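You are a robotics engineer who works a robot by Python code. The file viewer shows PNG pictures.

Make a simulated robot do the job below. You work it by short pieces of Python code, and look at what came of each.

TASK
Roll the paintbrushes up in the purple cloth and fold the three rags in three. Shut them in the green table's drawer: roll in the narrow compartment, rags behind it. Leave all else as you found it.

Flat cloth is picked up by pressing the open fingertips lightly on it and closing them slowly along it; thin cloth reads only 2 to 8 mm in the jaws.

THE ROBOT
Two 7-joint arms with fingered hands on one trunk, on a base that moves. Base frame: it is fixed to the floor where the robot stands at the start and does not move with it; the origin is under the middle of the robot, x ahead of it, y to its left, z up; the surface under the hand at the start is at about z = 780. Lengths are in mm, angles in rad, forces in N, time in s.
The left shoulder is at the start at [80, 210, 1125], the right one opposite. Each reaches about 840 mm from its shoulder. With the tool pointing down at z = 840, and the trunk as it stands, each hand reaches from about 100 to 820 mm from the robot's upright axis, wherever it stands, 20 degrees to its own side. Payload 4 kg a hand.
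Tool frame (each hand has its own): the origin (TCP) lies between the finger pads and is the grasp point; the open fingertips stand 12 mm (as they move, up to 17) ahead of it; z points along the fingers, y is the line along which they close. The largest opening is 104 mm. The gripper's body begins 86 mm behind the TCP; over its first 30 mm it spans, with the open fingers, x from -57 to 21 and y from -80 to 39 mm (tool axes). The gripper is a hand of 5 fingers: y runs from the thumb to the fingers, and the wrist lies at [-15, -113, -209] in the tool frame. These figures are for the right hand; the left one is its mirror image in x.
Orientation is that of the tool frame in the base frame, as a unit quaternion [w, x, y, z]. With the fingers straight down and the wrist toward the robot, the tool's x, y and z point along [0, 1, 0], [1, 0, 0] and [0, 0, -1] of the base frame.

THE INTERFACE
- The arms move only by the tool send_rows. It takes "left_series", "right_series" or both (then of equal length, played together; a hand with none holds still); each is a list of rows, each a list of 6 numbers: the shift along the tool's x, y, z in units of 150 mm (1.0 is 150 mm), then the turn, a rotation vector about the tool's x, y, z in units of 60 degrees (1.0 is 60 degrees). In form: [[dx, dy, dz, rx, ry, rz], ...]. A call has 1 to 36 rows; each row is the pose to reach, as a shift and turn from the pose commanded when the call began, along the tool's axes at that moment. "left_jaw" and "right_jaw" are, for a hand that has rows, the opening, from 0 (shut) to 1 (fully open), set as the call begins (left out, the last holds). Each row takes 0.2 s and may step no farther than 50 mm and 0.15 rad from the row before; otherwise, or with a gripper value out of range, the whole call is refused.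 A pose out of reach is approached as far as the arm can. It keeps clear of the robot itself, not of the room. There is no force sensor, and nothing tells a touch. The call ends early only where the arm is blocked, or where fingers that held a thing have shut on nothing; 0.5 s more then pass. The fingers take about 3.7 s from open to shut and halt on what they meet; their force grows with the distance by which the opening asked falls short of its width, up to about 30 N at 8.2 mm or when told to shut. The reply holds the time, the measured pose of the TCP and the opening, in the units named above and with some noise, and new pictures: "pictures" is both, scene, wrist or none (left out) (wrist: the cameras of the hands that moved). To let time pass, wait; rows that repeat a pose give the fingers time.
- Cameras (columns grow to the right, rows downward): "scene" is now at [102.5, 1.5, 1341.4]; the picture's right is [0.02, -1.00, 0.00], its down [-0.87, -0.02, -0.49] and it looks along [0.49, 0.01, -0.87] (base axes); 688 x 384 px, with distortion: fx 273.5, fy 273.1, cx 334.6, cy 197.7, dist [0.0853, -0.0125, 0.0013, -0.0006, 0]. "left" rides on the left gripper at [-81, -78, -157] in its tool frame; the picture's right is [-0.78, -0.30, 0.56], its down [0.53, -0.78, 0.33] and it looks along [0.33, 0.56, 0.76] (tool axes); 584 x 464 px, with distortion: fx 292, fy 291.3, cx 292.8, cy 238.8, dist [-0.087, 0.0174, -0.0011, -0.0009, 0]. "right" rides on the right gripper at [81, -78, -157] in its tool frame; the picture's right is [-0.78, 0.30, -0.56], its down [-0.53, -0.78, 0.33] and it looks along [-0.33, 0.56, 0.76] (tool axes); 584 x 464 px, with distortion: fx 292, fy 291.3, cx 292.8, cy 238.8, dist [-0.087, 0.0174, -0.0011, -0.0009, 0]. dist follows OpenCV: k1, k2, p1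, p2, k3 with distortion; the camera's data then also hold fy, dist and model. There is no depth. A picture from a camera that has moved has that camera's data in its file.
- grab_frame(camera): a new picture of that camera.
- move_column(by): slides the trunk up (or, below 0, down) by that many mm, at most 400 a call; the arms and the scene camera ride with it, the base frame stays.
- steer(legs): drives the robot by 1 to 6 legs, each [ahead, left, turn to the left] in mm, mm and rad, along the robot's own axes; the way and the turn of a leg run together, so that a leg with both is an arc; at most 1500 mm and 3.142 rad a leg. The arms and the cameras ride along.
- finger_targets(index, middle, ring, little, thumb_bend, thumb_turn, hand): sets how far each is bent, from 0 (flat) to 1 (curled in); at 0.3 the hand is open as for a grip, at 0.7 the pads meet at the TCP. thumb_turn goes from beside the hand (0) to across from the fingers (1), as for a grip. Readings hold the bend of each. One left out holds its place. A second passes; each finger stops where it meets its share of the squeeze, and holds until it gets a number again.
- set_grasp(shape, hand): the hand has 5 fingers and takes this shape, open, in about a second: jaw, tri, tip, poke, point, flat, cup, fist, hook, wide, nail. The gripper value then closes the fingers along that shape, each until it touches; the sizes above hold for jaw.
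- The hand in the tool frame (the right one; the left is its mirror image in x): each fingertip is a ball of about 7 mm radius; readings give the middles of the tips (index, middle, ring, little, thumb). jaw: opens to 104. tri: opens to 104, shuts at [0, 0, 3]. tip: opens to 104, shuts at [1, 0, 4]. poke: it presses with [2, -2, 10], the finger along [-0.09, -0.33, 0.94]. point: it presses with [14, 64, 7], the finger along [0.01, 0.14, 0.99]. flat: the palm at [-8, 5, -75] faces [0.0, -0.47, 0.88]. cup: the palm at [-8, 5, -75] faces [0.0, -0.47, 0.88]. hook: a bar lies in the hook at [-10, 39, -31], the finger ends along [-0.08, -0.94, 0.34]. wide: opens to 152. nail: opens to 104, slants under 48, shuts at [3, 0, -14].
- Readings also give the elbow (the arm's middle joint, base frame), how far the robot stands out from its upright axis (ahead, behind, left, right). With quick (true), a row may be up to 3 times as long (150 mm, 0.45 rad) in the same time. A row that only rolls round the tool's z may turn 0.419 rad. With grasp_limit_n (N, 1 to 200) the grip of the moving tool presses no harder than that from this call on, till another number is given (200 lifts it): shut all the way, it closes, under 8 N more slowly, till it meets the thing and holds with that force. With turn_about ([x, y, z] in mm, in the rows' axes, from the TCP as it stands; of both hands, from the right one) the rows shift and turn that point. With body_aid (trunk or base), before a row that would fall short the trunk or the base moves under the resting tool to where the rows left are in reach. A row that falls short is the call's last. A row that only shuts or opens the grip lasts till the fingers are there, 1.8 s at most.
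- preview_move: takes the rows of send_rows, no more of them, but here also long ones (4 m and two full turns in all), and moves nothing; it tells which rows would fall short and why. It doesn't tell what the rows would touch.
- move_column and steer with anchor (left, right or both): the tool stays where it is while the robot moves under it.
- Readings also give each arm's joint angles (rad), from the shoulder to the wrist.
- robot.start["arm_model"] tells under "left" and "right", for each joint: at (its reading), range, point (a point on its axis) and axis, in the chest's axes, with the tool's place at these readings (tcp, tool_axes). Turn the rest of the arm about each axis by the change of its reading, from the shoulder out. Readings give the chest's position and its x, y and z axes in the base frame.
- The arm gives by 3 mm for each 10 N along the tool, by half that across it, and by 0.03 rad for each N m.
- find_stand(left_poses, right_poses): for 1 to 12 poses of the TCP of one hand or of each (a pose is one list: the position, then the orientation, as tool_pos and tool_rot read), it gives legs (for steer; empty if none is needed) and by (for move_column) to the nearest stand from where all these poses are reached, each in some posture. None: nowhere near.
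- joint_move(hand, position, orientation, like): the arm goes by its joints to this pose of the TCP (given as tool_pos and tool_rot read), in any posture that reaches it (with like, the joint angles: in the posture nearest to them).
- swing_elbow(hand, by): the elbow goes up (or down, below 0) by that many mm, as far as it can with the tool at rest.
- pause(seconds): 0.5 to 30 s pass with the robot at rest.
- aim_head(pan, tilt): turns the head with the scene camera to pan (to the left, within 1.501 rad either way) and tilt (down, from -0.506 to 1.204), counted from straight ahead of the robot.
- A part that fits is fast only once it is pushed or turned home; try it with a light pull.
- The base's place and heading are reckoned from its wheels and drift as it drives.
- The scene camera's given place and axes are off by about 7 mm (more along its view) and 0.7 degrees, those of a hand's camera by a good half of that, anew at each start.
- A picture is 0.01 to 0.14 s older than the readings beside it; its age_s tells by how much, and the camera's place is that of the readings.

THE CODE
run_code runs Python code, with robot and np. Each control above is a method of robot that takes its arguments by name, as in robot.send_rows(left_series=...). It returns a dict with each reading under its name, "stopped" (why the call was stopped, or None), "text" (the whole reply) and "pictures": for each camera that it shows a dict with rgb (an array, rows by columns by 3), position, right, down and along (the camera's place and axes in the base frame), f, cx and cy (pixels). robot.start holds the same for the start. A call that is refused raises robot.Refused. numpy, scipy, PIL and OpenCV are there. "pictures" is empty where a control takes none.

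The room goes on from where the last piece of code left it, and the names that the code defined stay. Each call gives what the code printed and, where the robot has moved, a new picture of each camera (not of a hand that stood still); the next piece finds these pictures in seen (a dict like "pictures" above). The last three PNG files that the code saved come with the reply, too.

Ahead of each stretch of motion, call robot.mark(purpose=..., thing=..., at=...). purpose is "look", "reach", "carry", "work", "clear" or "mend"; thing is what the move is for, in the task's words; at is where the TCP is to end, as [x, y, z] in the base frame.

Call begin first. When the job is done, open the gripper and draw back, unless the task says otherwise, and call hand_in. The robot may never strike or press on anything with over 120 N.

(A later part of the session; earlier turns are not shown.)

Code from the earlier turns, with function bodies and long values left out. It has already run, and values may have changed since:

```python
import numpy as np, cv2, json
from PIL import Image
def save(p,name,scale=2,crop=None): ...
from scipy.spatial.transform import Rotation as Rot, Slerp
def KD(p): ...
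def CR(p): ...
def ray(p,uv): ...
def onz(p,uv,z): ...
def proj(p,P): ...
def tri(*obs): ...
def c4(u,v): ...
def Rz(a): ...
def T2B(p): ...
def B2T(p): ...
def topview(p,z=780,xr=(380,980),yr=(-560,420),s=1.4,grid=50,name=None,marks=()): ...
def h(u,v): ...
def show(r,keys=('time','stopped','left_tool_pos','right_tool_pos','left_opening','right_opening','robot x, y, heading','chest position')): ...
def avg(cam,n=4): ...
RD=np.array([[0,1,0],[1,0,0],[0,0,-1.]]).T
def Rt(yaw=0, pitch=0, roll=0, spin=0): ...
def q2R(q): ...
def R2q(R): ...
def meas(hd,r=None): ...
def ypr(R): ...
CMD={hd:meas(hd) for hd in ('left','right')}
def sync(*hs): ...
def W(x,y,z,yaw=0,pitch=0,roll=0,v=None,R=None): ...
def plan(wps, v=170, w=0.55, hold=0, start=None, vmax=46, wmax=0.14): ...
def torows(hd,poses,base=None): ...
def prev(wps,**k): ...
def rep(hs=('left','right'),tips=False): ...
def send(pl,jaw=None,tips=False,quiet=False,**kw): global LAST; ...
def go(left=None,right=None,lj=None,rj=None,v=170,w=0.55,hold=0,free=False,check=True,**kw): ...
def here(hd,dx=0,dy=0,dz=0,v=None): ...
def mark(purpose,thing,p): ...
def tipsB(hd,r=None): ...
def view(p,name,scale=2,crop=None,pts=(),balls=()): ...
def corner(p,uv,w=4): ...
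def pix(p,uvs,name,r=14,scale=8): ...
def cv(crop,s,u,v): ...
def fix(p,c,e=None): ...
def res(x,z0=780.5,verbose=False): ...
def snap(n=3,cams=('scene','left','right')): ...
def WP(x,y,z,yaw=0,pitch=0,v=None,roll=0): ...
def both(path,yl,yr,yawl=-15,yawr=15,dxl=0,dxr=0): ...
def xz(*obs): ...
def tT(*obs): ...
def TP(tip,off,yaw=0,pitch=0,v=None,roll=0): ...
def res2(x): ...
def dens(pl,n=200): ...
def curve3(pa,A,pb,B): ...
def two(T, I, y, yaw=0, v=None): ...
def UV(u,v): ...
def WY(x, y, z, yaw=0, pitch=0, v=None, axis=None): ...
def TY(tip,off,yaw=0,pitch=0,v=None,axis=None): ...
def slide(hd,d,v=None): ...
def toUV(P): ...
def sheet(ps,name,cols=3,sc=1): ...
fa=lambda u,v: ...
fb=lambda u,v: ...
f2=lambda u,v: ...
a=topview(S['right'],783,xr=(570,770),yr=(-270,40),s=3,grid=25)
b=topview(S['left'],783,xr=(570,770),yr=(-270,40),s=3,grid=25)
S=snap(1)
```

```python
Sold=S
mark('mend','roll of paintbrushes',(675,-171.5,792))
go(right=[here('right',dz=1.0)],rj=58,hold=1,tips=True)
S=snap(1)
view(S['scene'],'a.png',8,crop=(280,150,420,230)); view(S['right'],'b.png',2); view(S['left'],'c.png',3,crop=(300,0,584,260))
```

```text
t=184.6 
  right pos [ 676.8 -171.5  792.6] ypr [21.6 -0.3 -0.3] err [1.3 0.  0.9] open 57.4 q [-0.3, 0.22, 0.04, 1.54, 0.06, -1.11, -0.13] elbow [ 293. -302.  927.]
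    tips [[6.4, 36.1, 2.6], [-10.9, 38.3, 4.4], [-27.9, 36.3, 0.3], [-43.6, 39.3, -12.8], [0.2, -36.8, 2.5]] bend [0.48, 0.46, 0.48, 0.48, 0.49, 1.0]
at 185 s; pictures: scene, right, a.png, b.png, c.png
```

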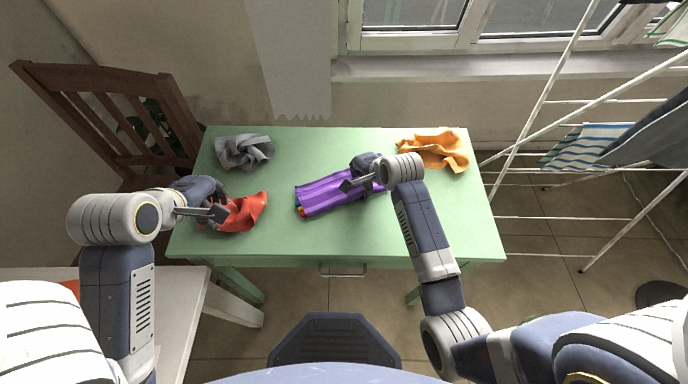

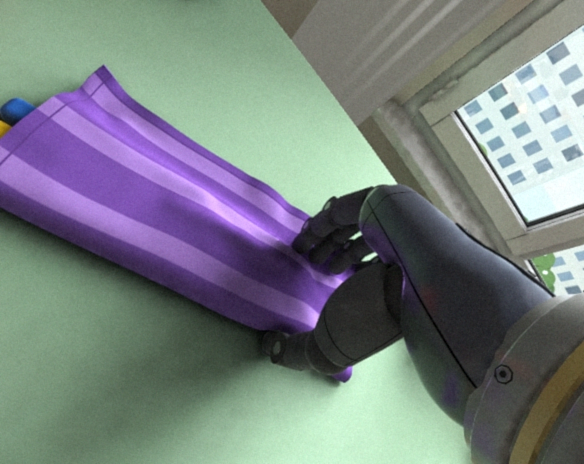

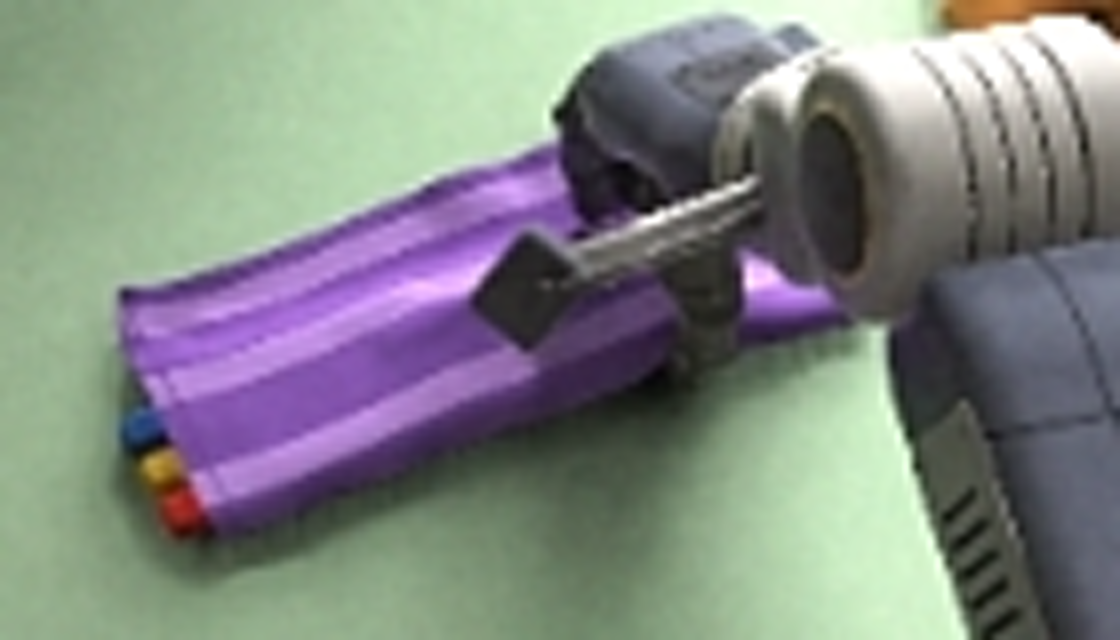

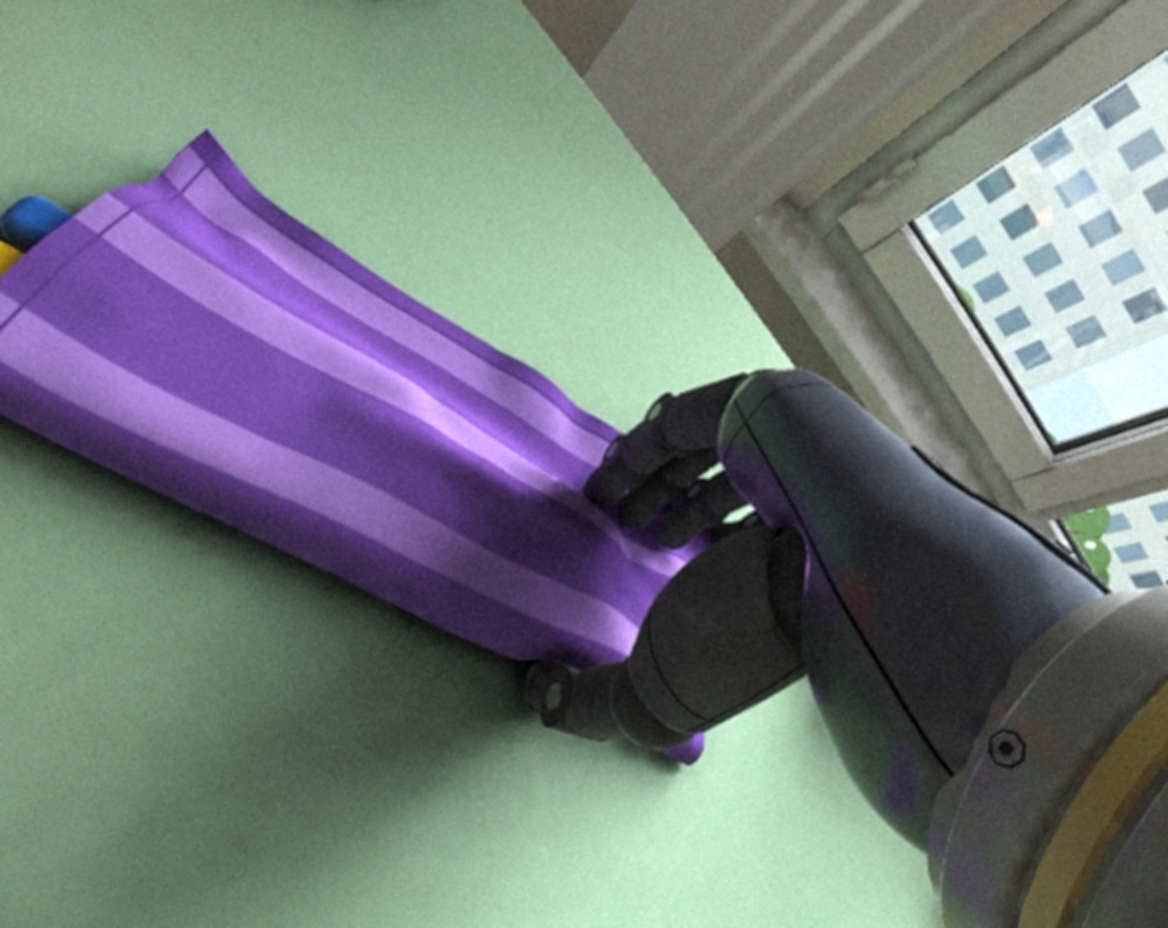

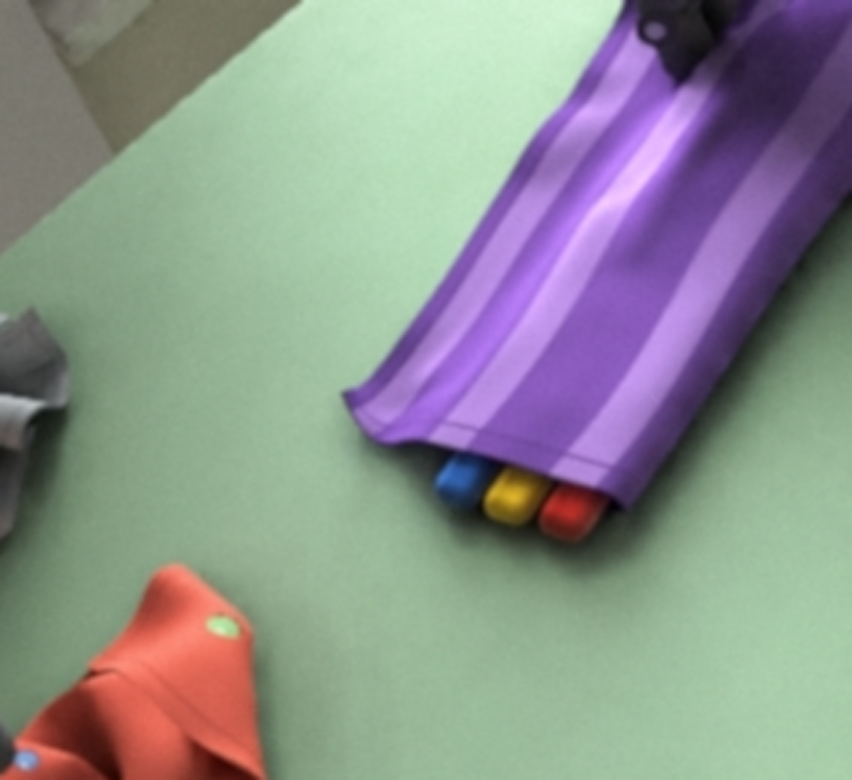

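```python
Ph=S
fs=lambda u,v:(280+(u+.5)/8-.5,150+(v+.5)/8-.5); fl=lambda u,v:(300+(u+.5)/3-.5,(v+.5)/3-.5)
print('blue end top',tT((S['right'],f2(18,207)),(S['left'],fl(455,482))),tT((S['scene'],fs(135,428)),(S['left'],fl(455,482))))
print('yellow',tT((S['scene'],fs(150,468)),(S['left'],fl(505,500))))
print('red',tT((S['scene'],fs(175,513)),(S['left'],fl(560,517))))
print('tail corner',tT((S['right'],f2(207,130)),(S['left'],fl(343,393))))
print('stripe2 edge hem',tT((S['right'],f2(103,232)),(S['left'],fl(485,428))))
print('stripe2 edge hem far',tT((S['right'],f2(133,207)),(S['left'],fl(440,423))))
print('stripe3 edge hem',tT((S['right'],f2(25,312)),(S['left'],fl(568,455))))
print('near fold',tT((S['scene'],fs(212,530)),(S['left'],fl(628,505))))
view(S['left'],'c.png',8,crop=(405,115,535,200))
a=topview(S['left'],790,xr=(550,770),yr=(-270,40),s=3,grid=25)
b=topview(S['scene'],790,xr=(550,770),yr=(-270,40),s=3,grid=25)
Image.fromarray(np.vstack([a,b])).save('a.png')
```

```text
blue end top (array([611.2,   3.6, 793.7]), [0.5, 0.5]) (array([614.9,   2.5, 789.3]), [0.4, 0.4])
yellow (array([598.5,  -4.1, 791.4]), [0.7, 0.7])
red (array([584.4, -13.1, 788.1]), [0.1, 0.1])
tail corner (array([665.2,  11.4, 798.1]), [0.2, 0.2])
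stripe2 edge hem (array([621.1, -12.7, 798. ]), [1.1, 1.1])
stripe2 edge hem far (array([633.7,  -5.2, 794.8]), [0.2, 0.2])
stripe3 edge hem (array([596.9, -24.7, 795.5]), [0.1, 0.1])
near fold (array([573.9, -26.6, 795. ]), [1.2, 1.2])
at 185 s; pictures: c.png, a.png
```

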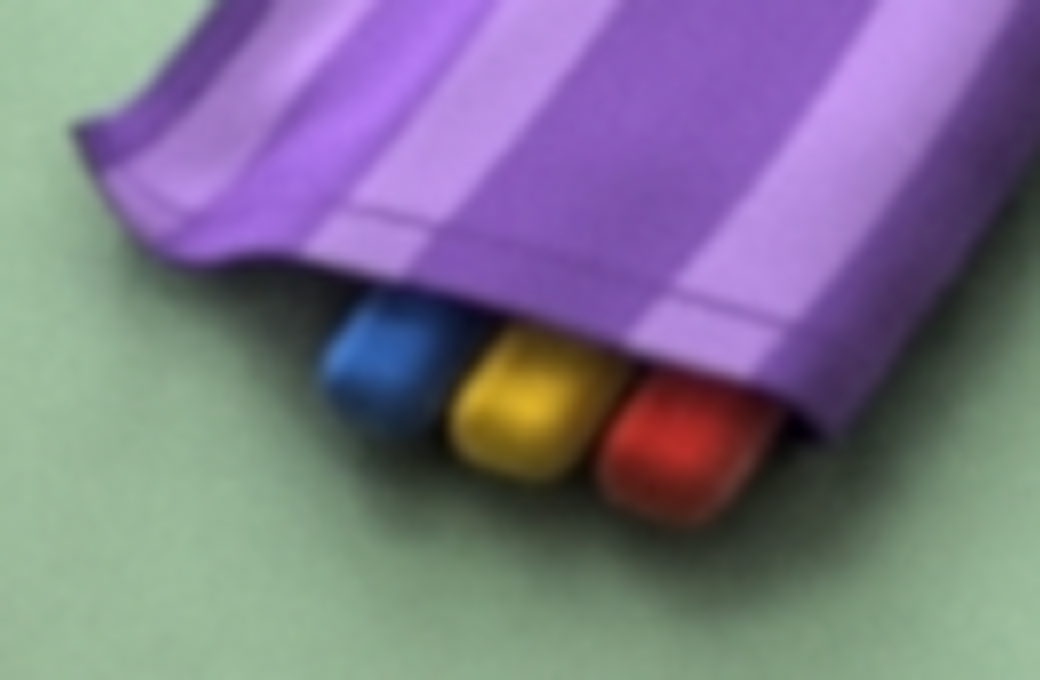

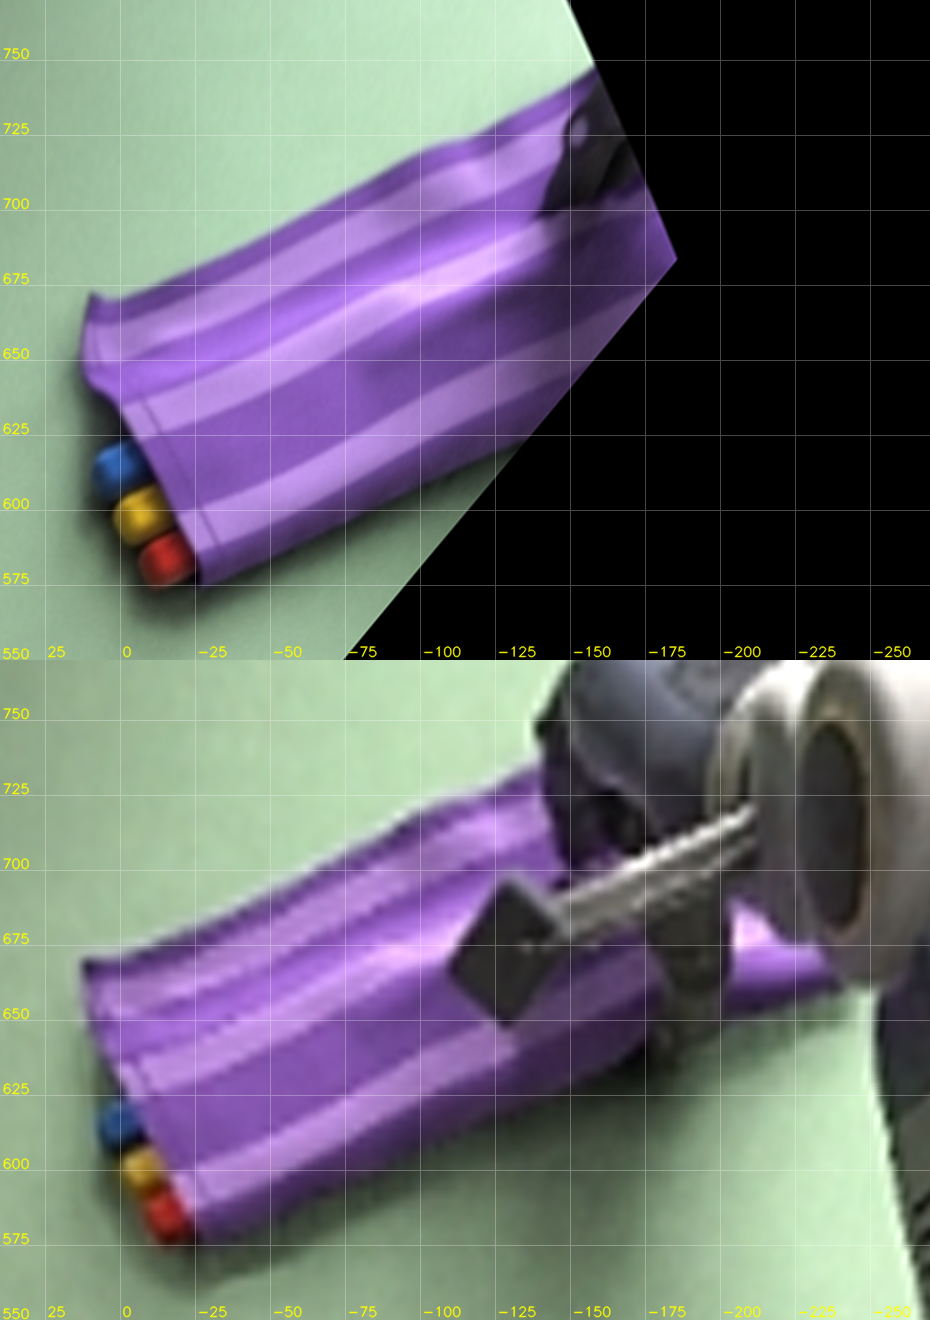

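```python
print(RD)
def WL(x,y,z,yaw=0,lean=0,pitch=0,v=None):
    # lean>0: the wrist goes toward the hand's own left (+y at yaw 0)
    R=Rz(np.radians(yaw))@Rot.from_euler('Y',pitch,degrees=True).as_matrix()@Rot.from_euler('X',-lean,degrees=True).as_matrix()@RD
    return dict(p=np.array([x,y,z],float),R=R,v=v)
q=WL(596,-3,830,24,15); print(q['p']+q['R']@[0,0,-100], q['p']+q['R']@[-81,-78,-157])
L=[WL(560,80,885,12,8),WL(596,-3,828,24,15)]
R=[here('right',dz=40),W(700,-270,885,15)]
print(prev({'left':L,'right':R})['text'])
L2=[WL(596,-3,792,24,15),WL(590,-10,860,20,15),WL(530,-240,850,0,15),WL(610,-240,793,0,15)]
print(prev({'left':L+L2})['text'])
```

```text
[[ 0.  1.  0.]
 [ 1.  0.  0.]
 [ 0.  0. -1.]]
[585.5  20.6 926.6] [ 540.   -69.1 1002.6]
every row is in reach
left fingertips at the last pose, as now bent (base frame): [[596.0, 184.0, 826.0], [585.0, 196.0, 822.0], [575.0, 209.0, 820.0], [565.0, 224.0, 829.0], [550.0, 152.0, 826.0]]
right fingertips at the last pose, as now bent (base frame): [[776.0, -29.0, 882.0], [787.0, -42.0, 881.0], [794.0, -58.0, 885.0], [805.0, -69.0, 898.0], [717.0, -73.0, 882.0]]
left hand would fall short: row 16, 17, 18, 19, 20 (row 16: the arm would meet the other arm; short by 8.0 mm and 0.017 rad; the last pose is in reach with the trunk moved by 50.0 mm; with body_aid the robot looks for a place from which the rows are in reach)
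left fingertips at the last pose, as now bent (base frame): [[682.0, -50.0, 791.0], [677.0, -34.0, 787.0], [673.0, -19.0, 786.0], [670.0, -1.0, 794.0], [627.0, -61.0, 791.0]]
at 185 s; pictures: scene
```

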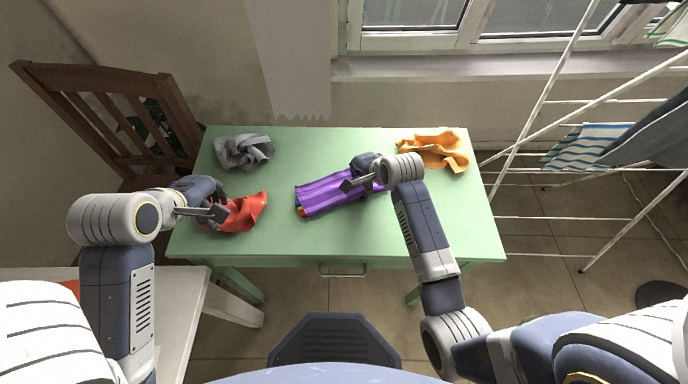

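```python
mark('reach','paintbrush handles at the end of the roll',(596,-3,792))
LAST=robot.set_grasp(shape='tip',hand='left')
L=[WL(560,80,885,12,8),WL(596,-3,828,24,15)]
R=[here('right',dz=40),W(700,-250,875,15)]
go(left=L,right=R,lj=62,rj=66,grasp_limit_n=15,hold=1,tips=True)
S=snap(1)
tb=tipsB('left')
view(S['left'],'b.png',4,crop=(180,180,480,420),pts=[(612,3,788),(598.5,-4,788),(584.4,-13,788)])
view(S['right'],'c.png',2)
a=topview(S['left'],793,xr=(550,690),yr=(-110,40),s=6,grid=10,name='a.png')
```

```text
t=188.0 
  left pos [595.4  -2.9 828.7] ypr [ 24.2   0.5 -15. ] err [-0.6  0.1  0.7] open 62.3 q [-0.95, -0.12, 0.5, 1.95, -0.29, -1.25, 0.98] elbow [211. 142. 929.]
    tips [[-0.2, 37.0, 4.6], [9.2, -4.6, -46.5], [25.2, -7.6, -55.0], [37.6, -7.7, -61.5], [0.0, -38.7, 2.9]] bend [0.46, 0.93, 0.95, 0.96, 0.45, 1.0]
  right pos [ 701.2 -249.7  875. ] ypr [14.8 -0.2 -0.1] err [1.2 0.3 0. ] open 66.1 q [-0.21, 0.35, 0.18, 1.68, 0.08, -1.39, -0.22] elbow [ 331. -296.  936.]
    tips [[6.2, 39.6, 4.0], [-11.3, 39.2, 4.1], [-27.7, 39.5, 0.2], [-43.2, 42.1, -12.2], [-0.8, -39.9, 2.7]] bend [0.45, 0.45, 0.45, 0.45, 0.44, 0.99]
at 188 s; pictures: scene, right, left, b.png, c.png, a.png
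```

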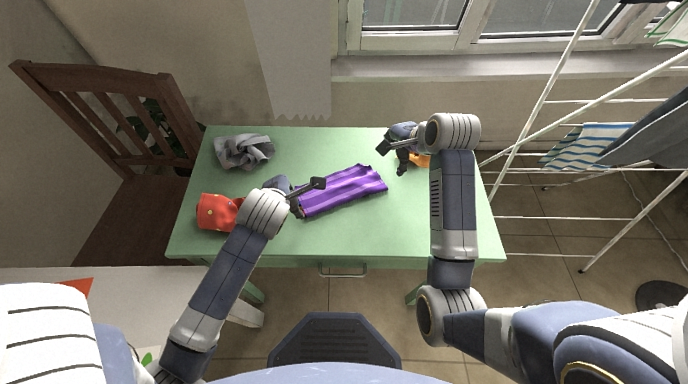

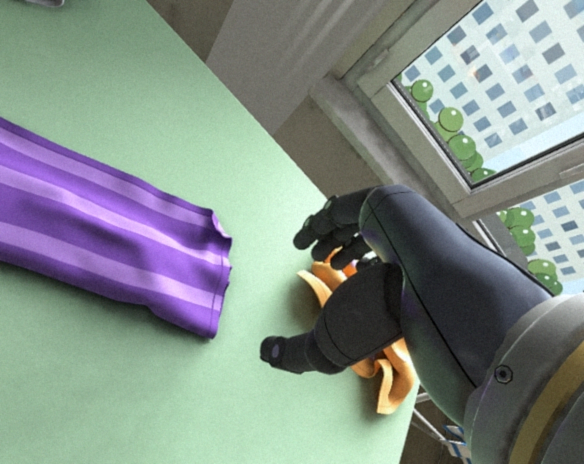

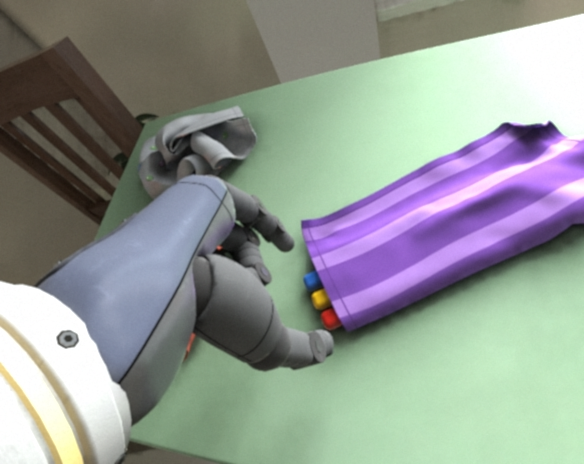

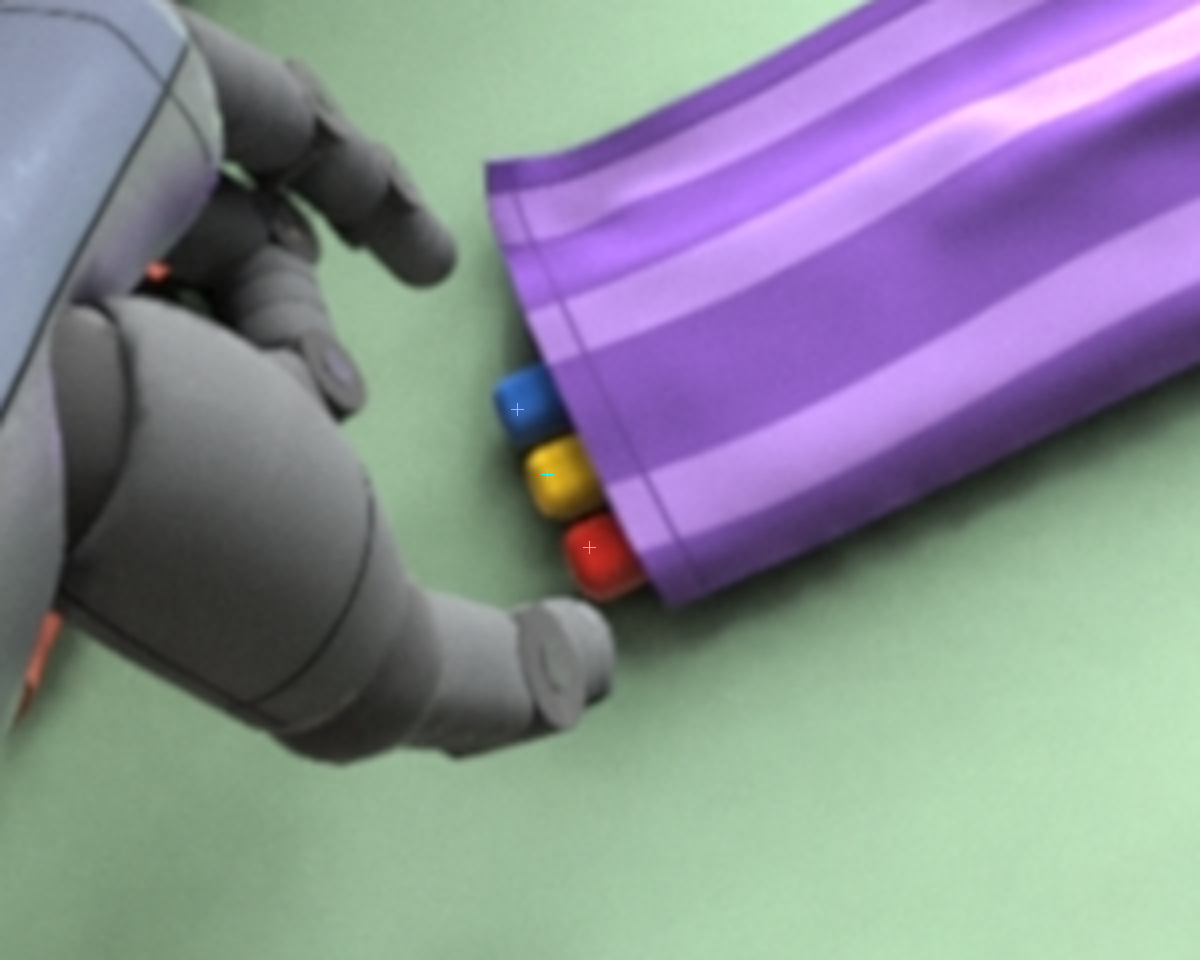

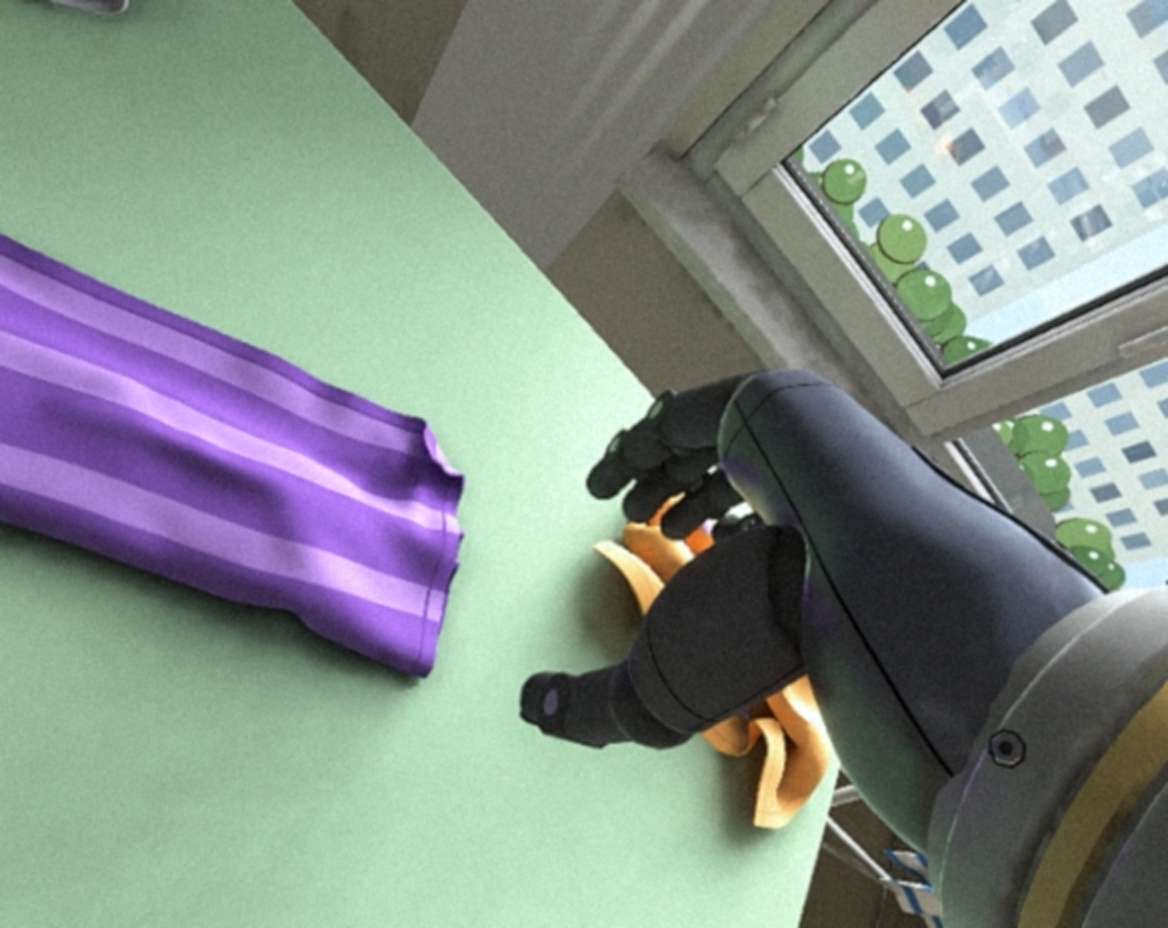

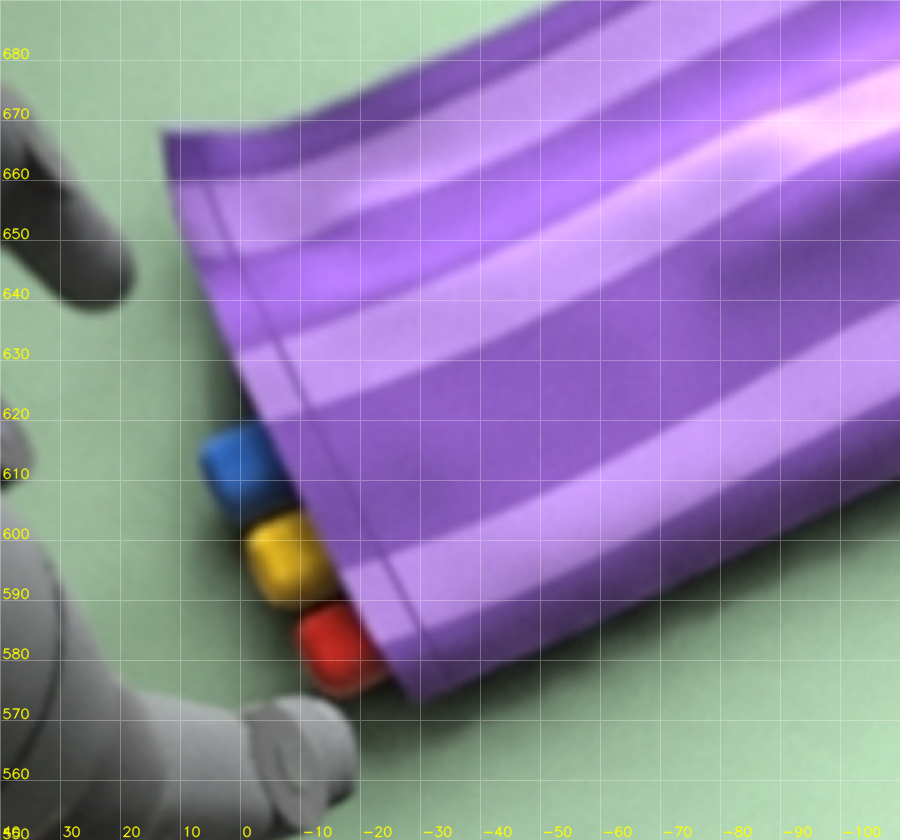

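```python
def SU(s,u,a=24): a=np.radians(a); return (u*np.cos(a)+s*np.sin(a),u*np.sin(a)-s*np.cos(a))
go(left=[WL(*SU(244,544.5),797,24,15,v=70),WL(*SU(250.8,544.5),791.6,24,15,v=30)],quiet=True)
go(left=[here('left')],lj=0,hold=5,grasp_limit_n=16,tips=True)
S=snap(1,('left',))
view(S['left'],'b.png',4,crop=(180,160,480,400))
```

```text
t=191.8 
  left pos [598.7  -8.  792.3] ypr [ 24.1   0.5 -15. ] err [-0.7 -0.3  0.7] open 43.3 q [-0.95, -0.14, 0.47, 1.84, -0.32, -1.14, 1.05] elbow [207. 147. 930.]
    tips [[-0.9, 27.5, 3.5], [8.6, -3.1, -57.5], [24.9, -5.0, -64.1], [37.1, -6.4, -69.9], [0.3, -31.5, 3.1]] bend [0.54, 1.0, 1.0, 1.0, 0.53, 1.0]
at 192 s; pictures: scene, left, b.png
```

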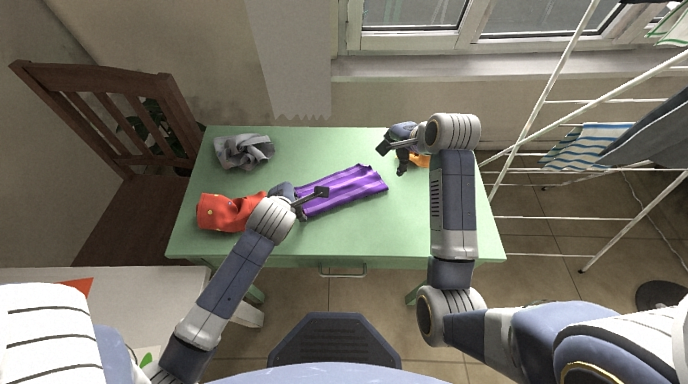

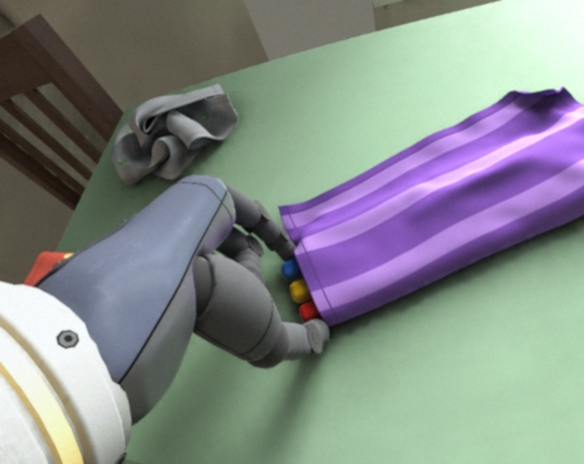

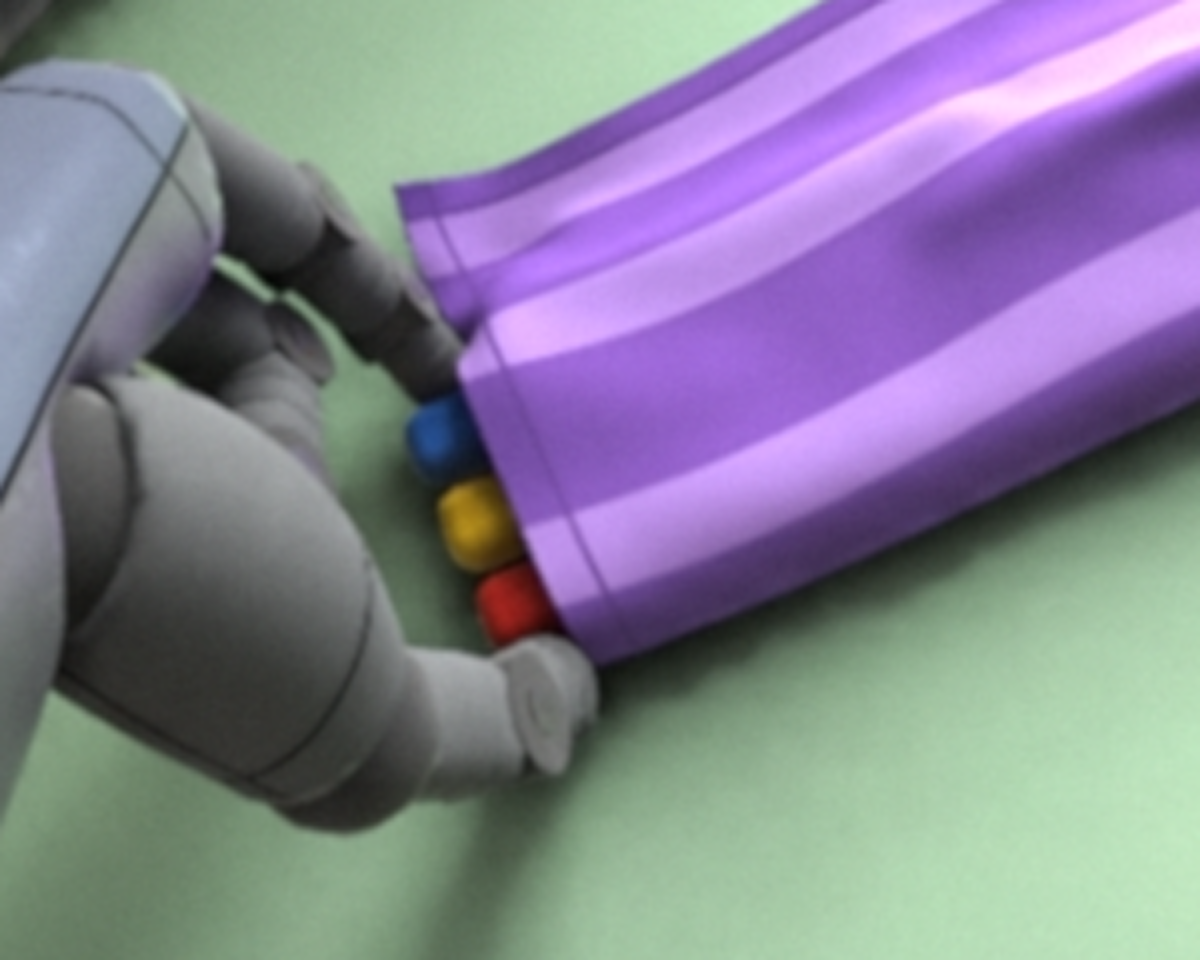

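```python
mark('work','roll of paintbrushes',(599,-8,860))
go(left=[here('left',dz=25,v=35)],tips=True)
S=snap(1)
view(S['left'],'b.png',2); view(S['right'],'c.png',2)
Pi=S
```

```text
t=193.4 
  left pos [598.9  -8.1 817.3] ypr [ 24.1   0.5 -15. ] err [-0.5 -0.4  0.7] open 43.3 q [-0.94, -0.12, 0.48, 1.91, -0.31, -1.22, 1.0] elbow [211. 140. 929.]
    tips [[-0.9, 27.5, 3.5], [8.6, -3.1, -57.5], [25.2, -3.7, -65.0], [37.3, -6.3, -71.2], [0.3, -31.5, 3.1]] bend [0.54, 1.0, 1.0, 1.0, 0.53, 1.0]
at 195 s; pictures: scene, left, b.png, c.png
```

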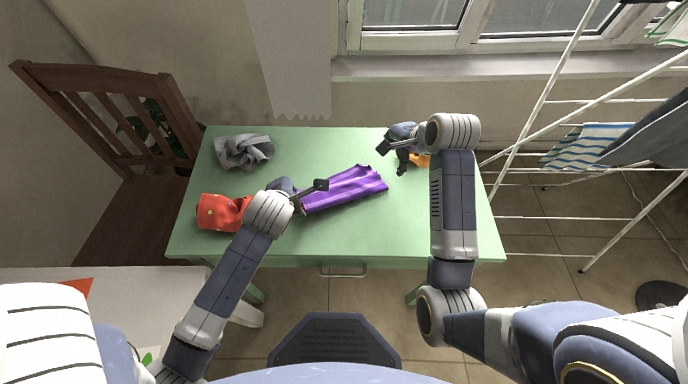

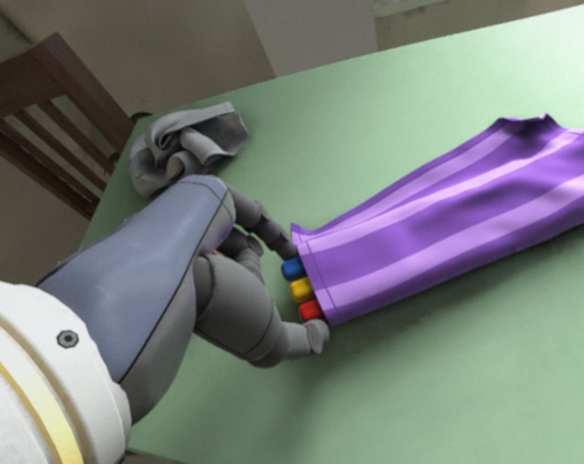

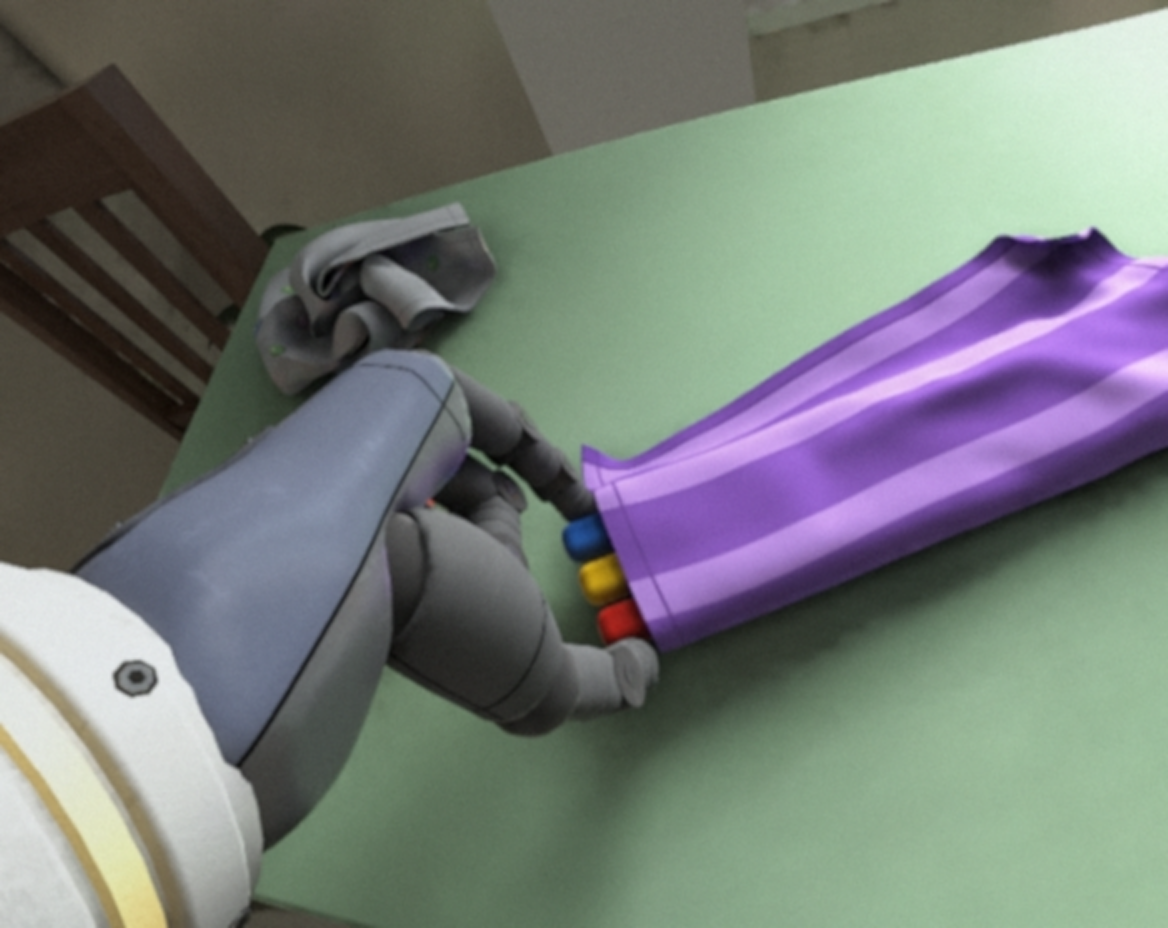

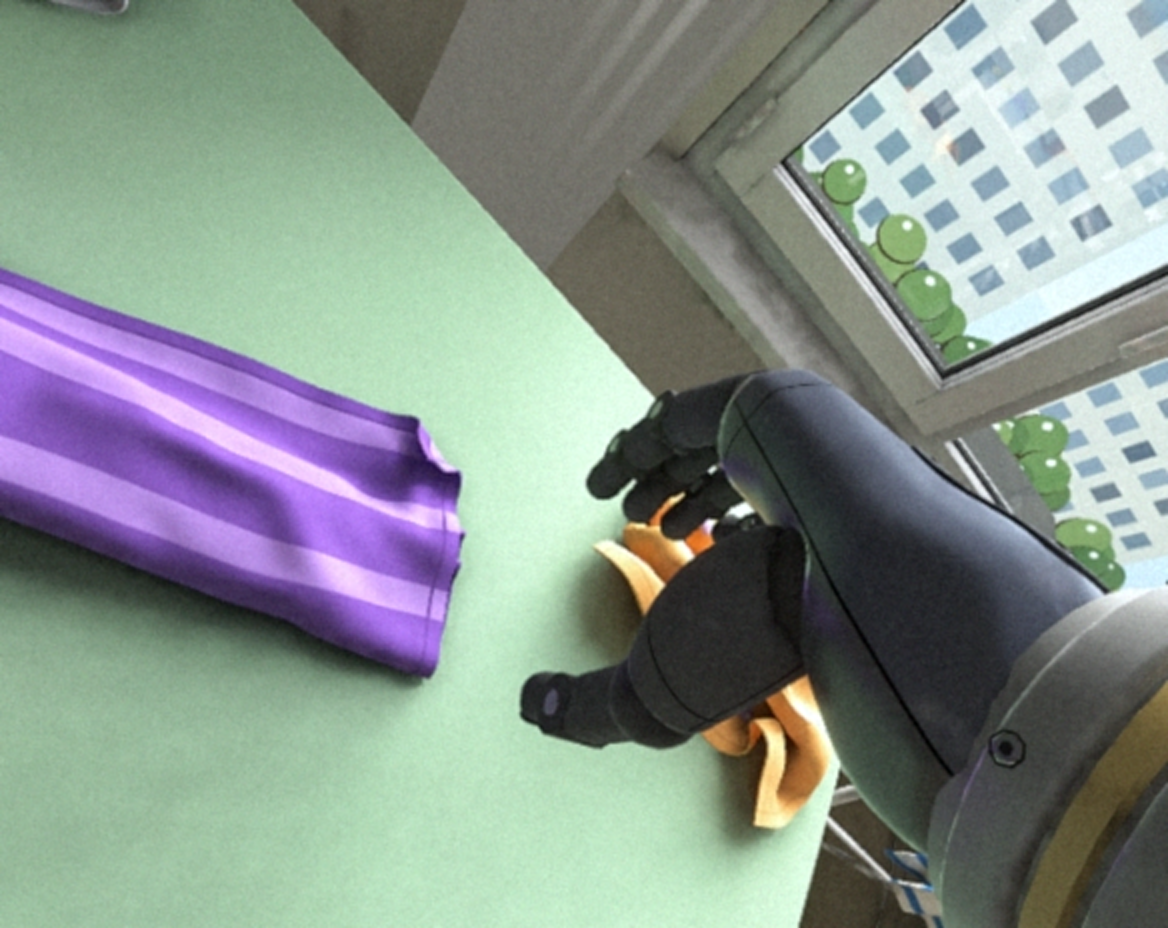

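```python
def TL(tip,off,yaw=0,lean=0,pitch=0,v=None):
    q=WL(0,0,0,yaw,lean,pitch,v); q['p']=np.array(tip,float)-q['R']@np.array(off,float); return q
p,R=CMD['left']; tip0=p+R@[0,0,3.3]; print(tip0)
def two(x,y,z,yaw,zr,v=None,ll=33,lr=-8,d=118,du=-10.5):
    a=np.radians(yaw); e=np.array([np.sin(a),-np.cos(a),0]); n=np.array([np.cos(a),np.sin(a),0])
    dz=zr-z; h=np.sqrt(d*d-min((dz+12)**2,3600))
    return TL((x,y,z),(0,0,3.3),yaw,ll,v=v),WL(*(np.array([x,y,zr])+h*e+du*n),yaw,lr,v=v)
L=[TL((*SU(260,544.5),842),(0,0,3.3),24,33)]*3
R=[WL(*SU(380,541),865,24,-8),WL(*SU(372,541),797,24,-8),WL(*SU(372,534),797,24,-8)]
seq=[two(*SU(260,544.5),880,24,870),two(560,-130,885,10,875),two(535,-245,875,0,868),two(600,-235,800,0,800),two(615,-235,789,0,797)]
print(prev({'left':L,'right':R})['text'])
print(prev({'left':L+[s[0] for s in seq],'right':R+[s[1] for s in seq]})['text'])
```

```text
[599.8  -8.4 813.4]
every row is in reach
left fingertips at the last pose, as now bent (base frame): [[603.0, 178.0, 842.0], [553.0, 190.0, 889.0], [540.0, 202.0, 886.0], [530.0, 211.0, 885.0], [557.0, 140.0, 843.0]]
right fingertips at the last pose, as now bent (base frame): [[675.0, 102.0, 794.0], [686.0, 89.0, 791.0], [697.0, 76.0, 793.0], [709.0, 64.0, 803.0], [618.0, 45.0, 793.0]]
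every row is in reach
left fingertips at the last pose, as now bent (base frame): [[684.0, -38.0, 789.0], [642.0, -7.0, 836.0], [636.0, 9.0, 833.0], [631.0, 21.0, 832.0], [627.0, -55.0, 790.0]]
right fingertips at the last pose, as now bent (base frame): [[718.0, -141.0, 794.0], [723.0, -157.0, 792.0], [728.0, -174.0, 793.0], [734.0, -189.0, 803.0], [643.0, -170.0, 794.0]]
at 198 s; pictures: scene
```

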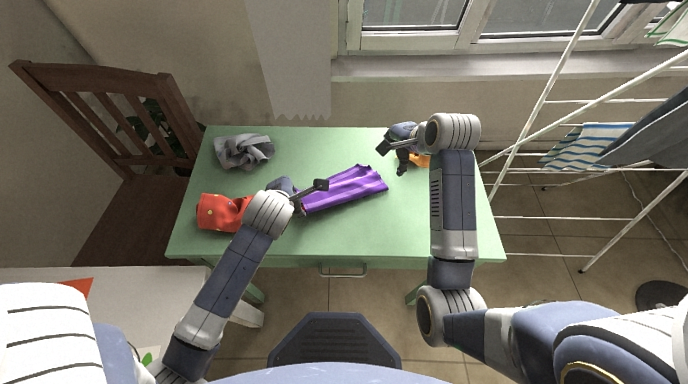

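```python
mark('reach','roll of paintbrushes',(*SU(372,541),797))
go(left=[TL((*SU(259.5,544.5),842),(0,0,3.3),24,33)],right=[WL(*SU(382,541),858,24,-8)],v=110,w=0.35,tips=True)
S=snap(1)
view(S['left'],'b.png',2); view(S['right'],'c.png',2)
```

```text
t=200.5 
  left pos [602.  -14.2 844.9] ypr [ 24.1   0.2 -32.7] err [-0.2 -0.3  0.1] open 43.3 q [-0.92, -0.28, 0.54, 1.99, -0.06, -0.94, 1.09] elbow [182. 177. 941.]
    tips [[-0.9, 27.5, 3.5], [8.6, -3.1, -57.5], [25.2, -3.7, -65.0], [37.3, -6.3, -71.2], [0.4, -32.0, 2.7]] bend [0.54, 1.0, 1.0, 1.0, 0.53, 1.0]
  right pos [ 651.1 -128.6  857.3] ypr [24.  -0.2  7.8] err [ 1.5  0.4 -0.7] open 66.1 q [-0.38, 0.26, 0.08, 1.7, 0.16, -1.33, -0.06] elbow [ 305. -293.  930.]
    tips [[6.2, 39.6, 4.0], [-11.3, 39.2, 4.1], [-27.7, 39.5, 0.2], [-43.2, 42.1, -12.2], [-0.8, -39.9, 2.7]] bend [0.45, 0.45, 0.45, 0.45, 0.44, 0.99]
at 202 s; pictures: scene, right, left, b.png, c.png
```

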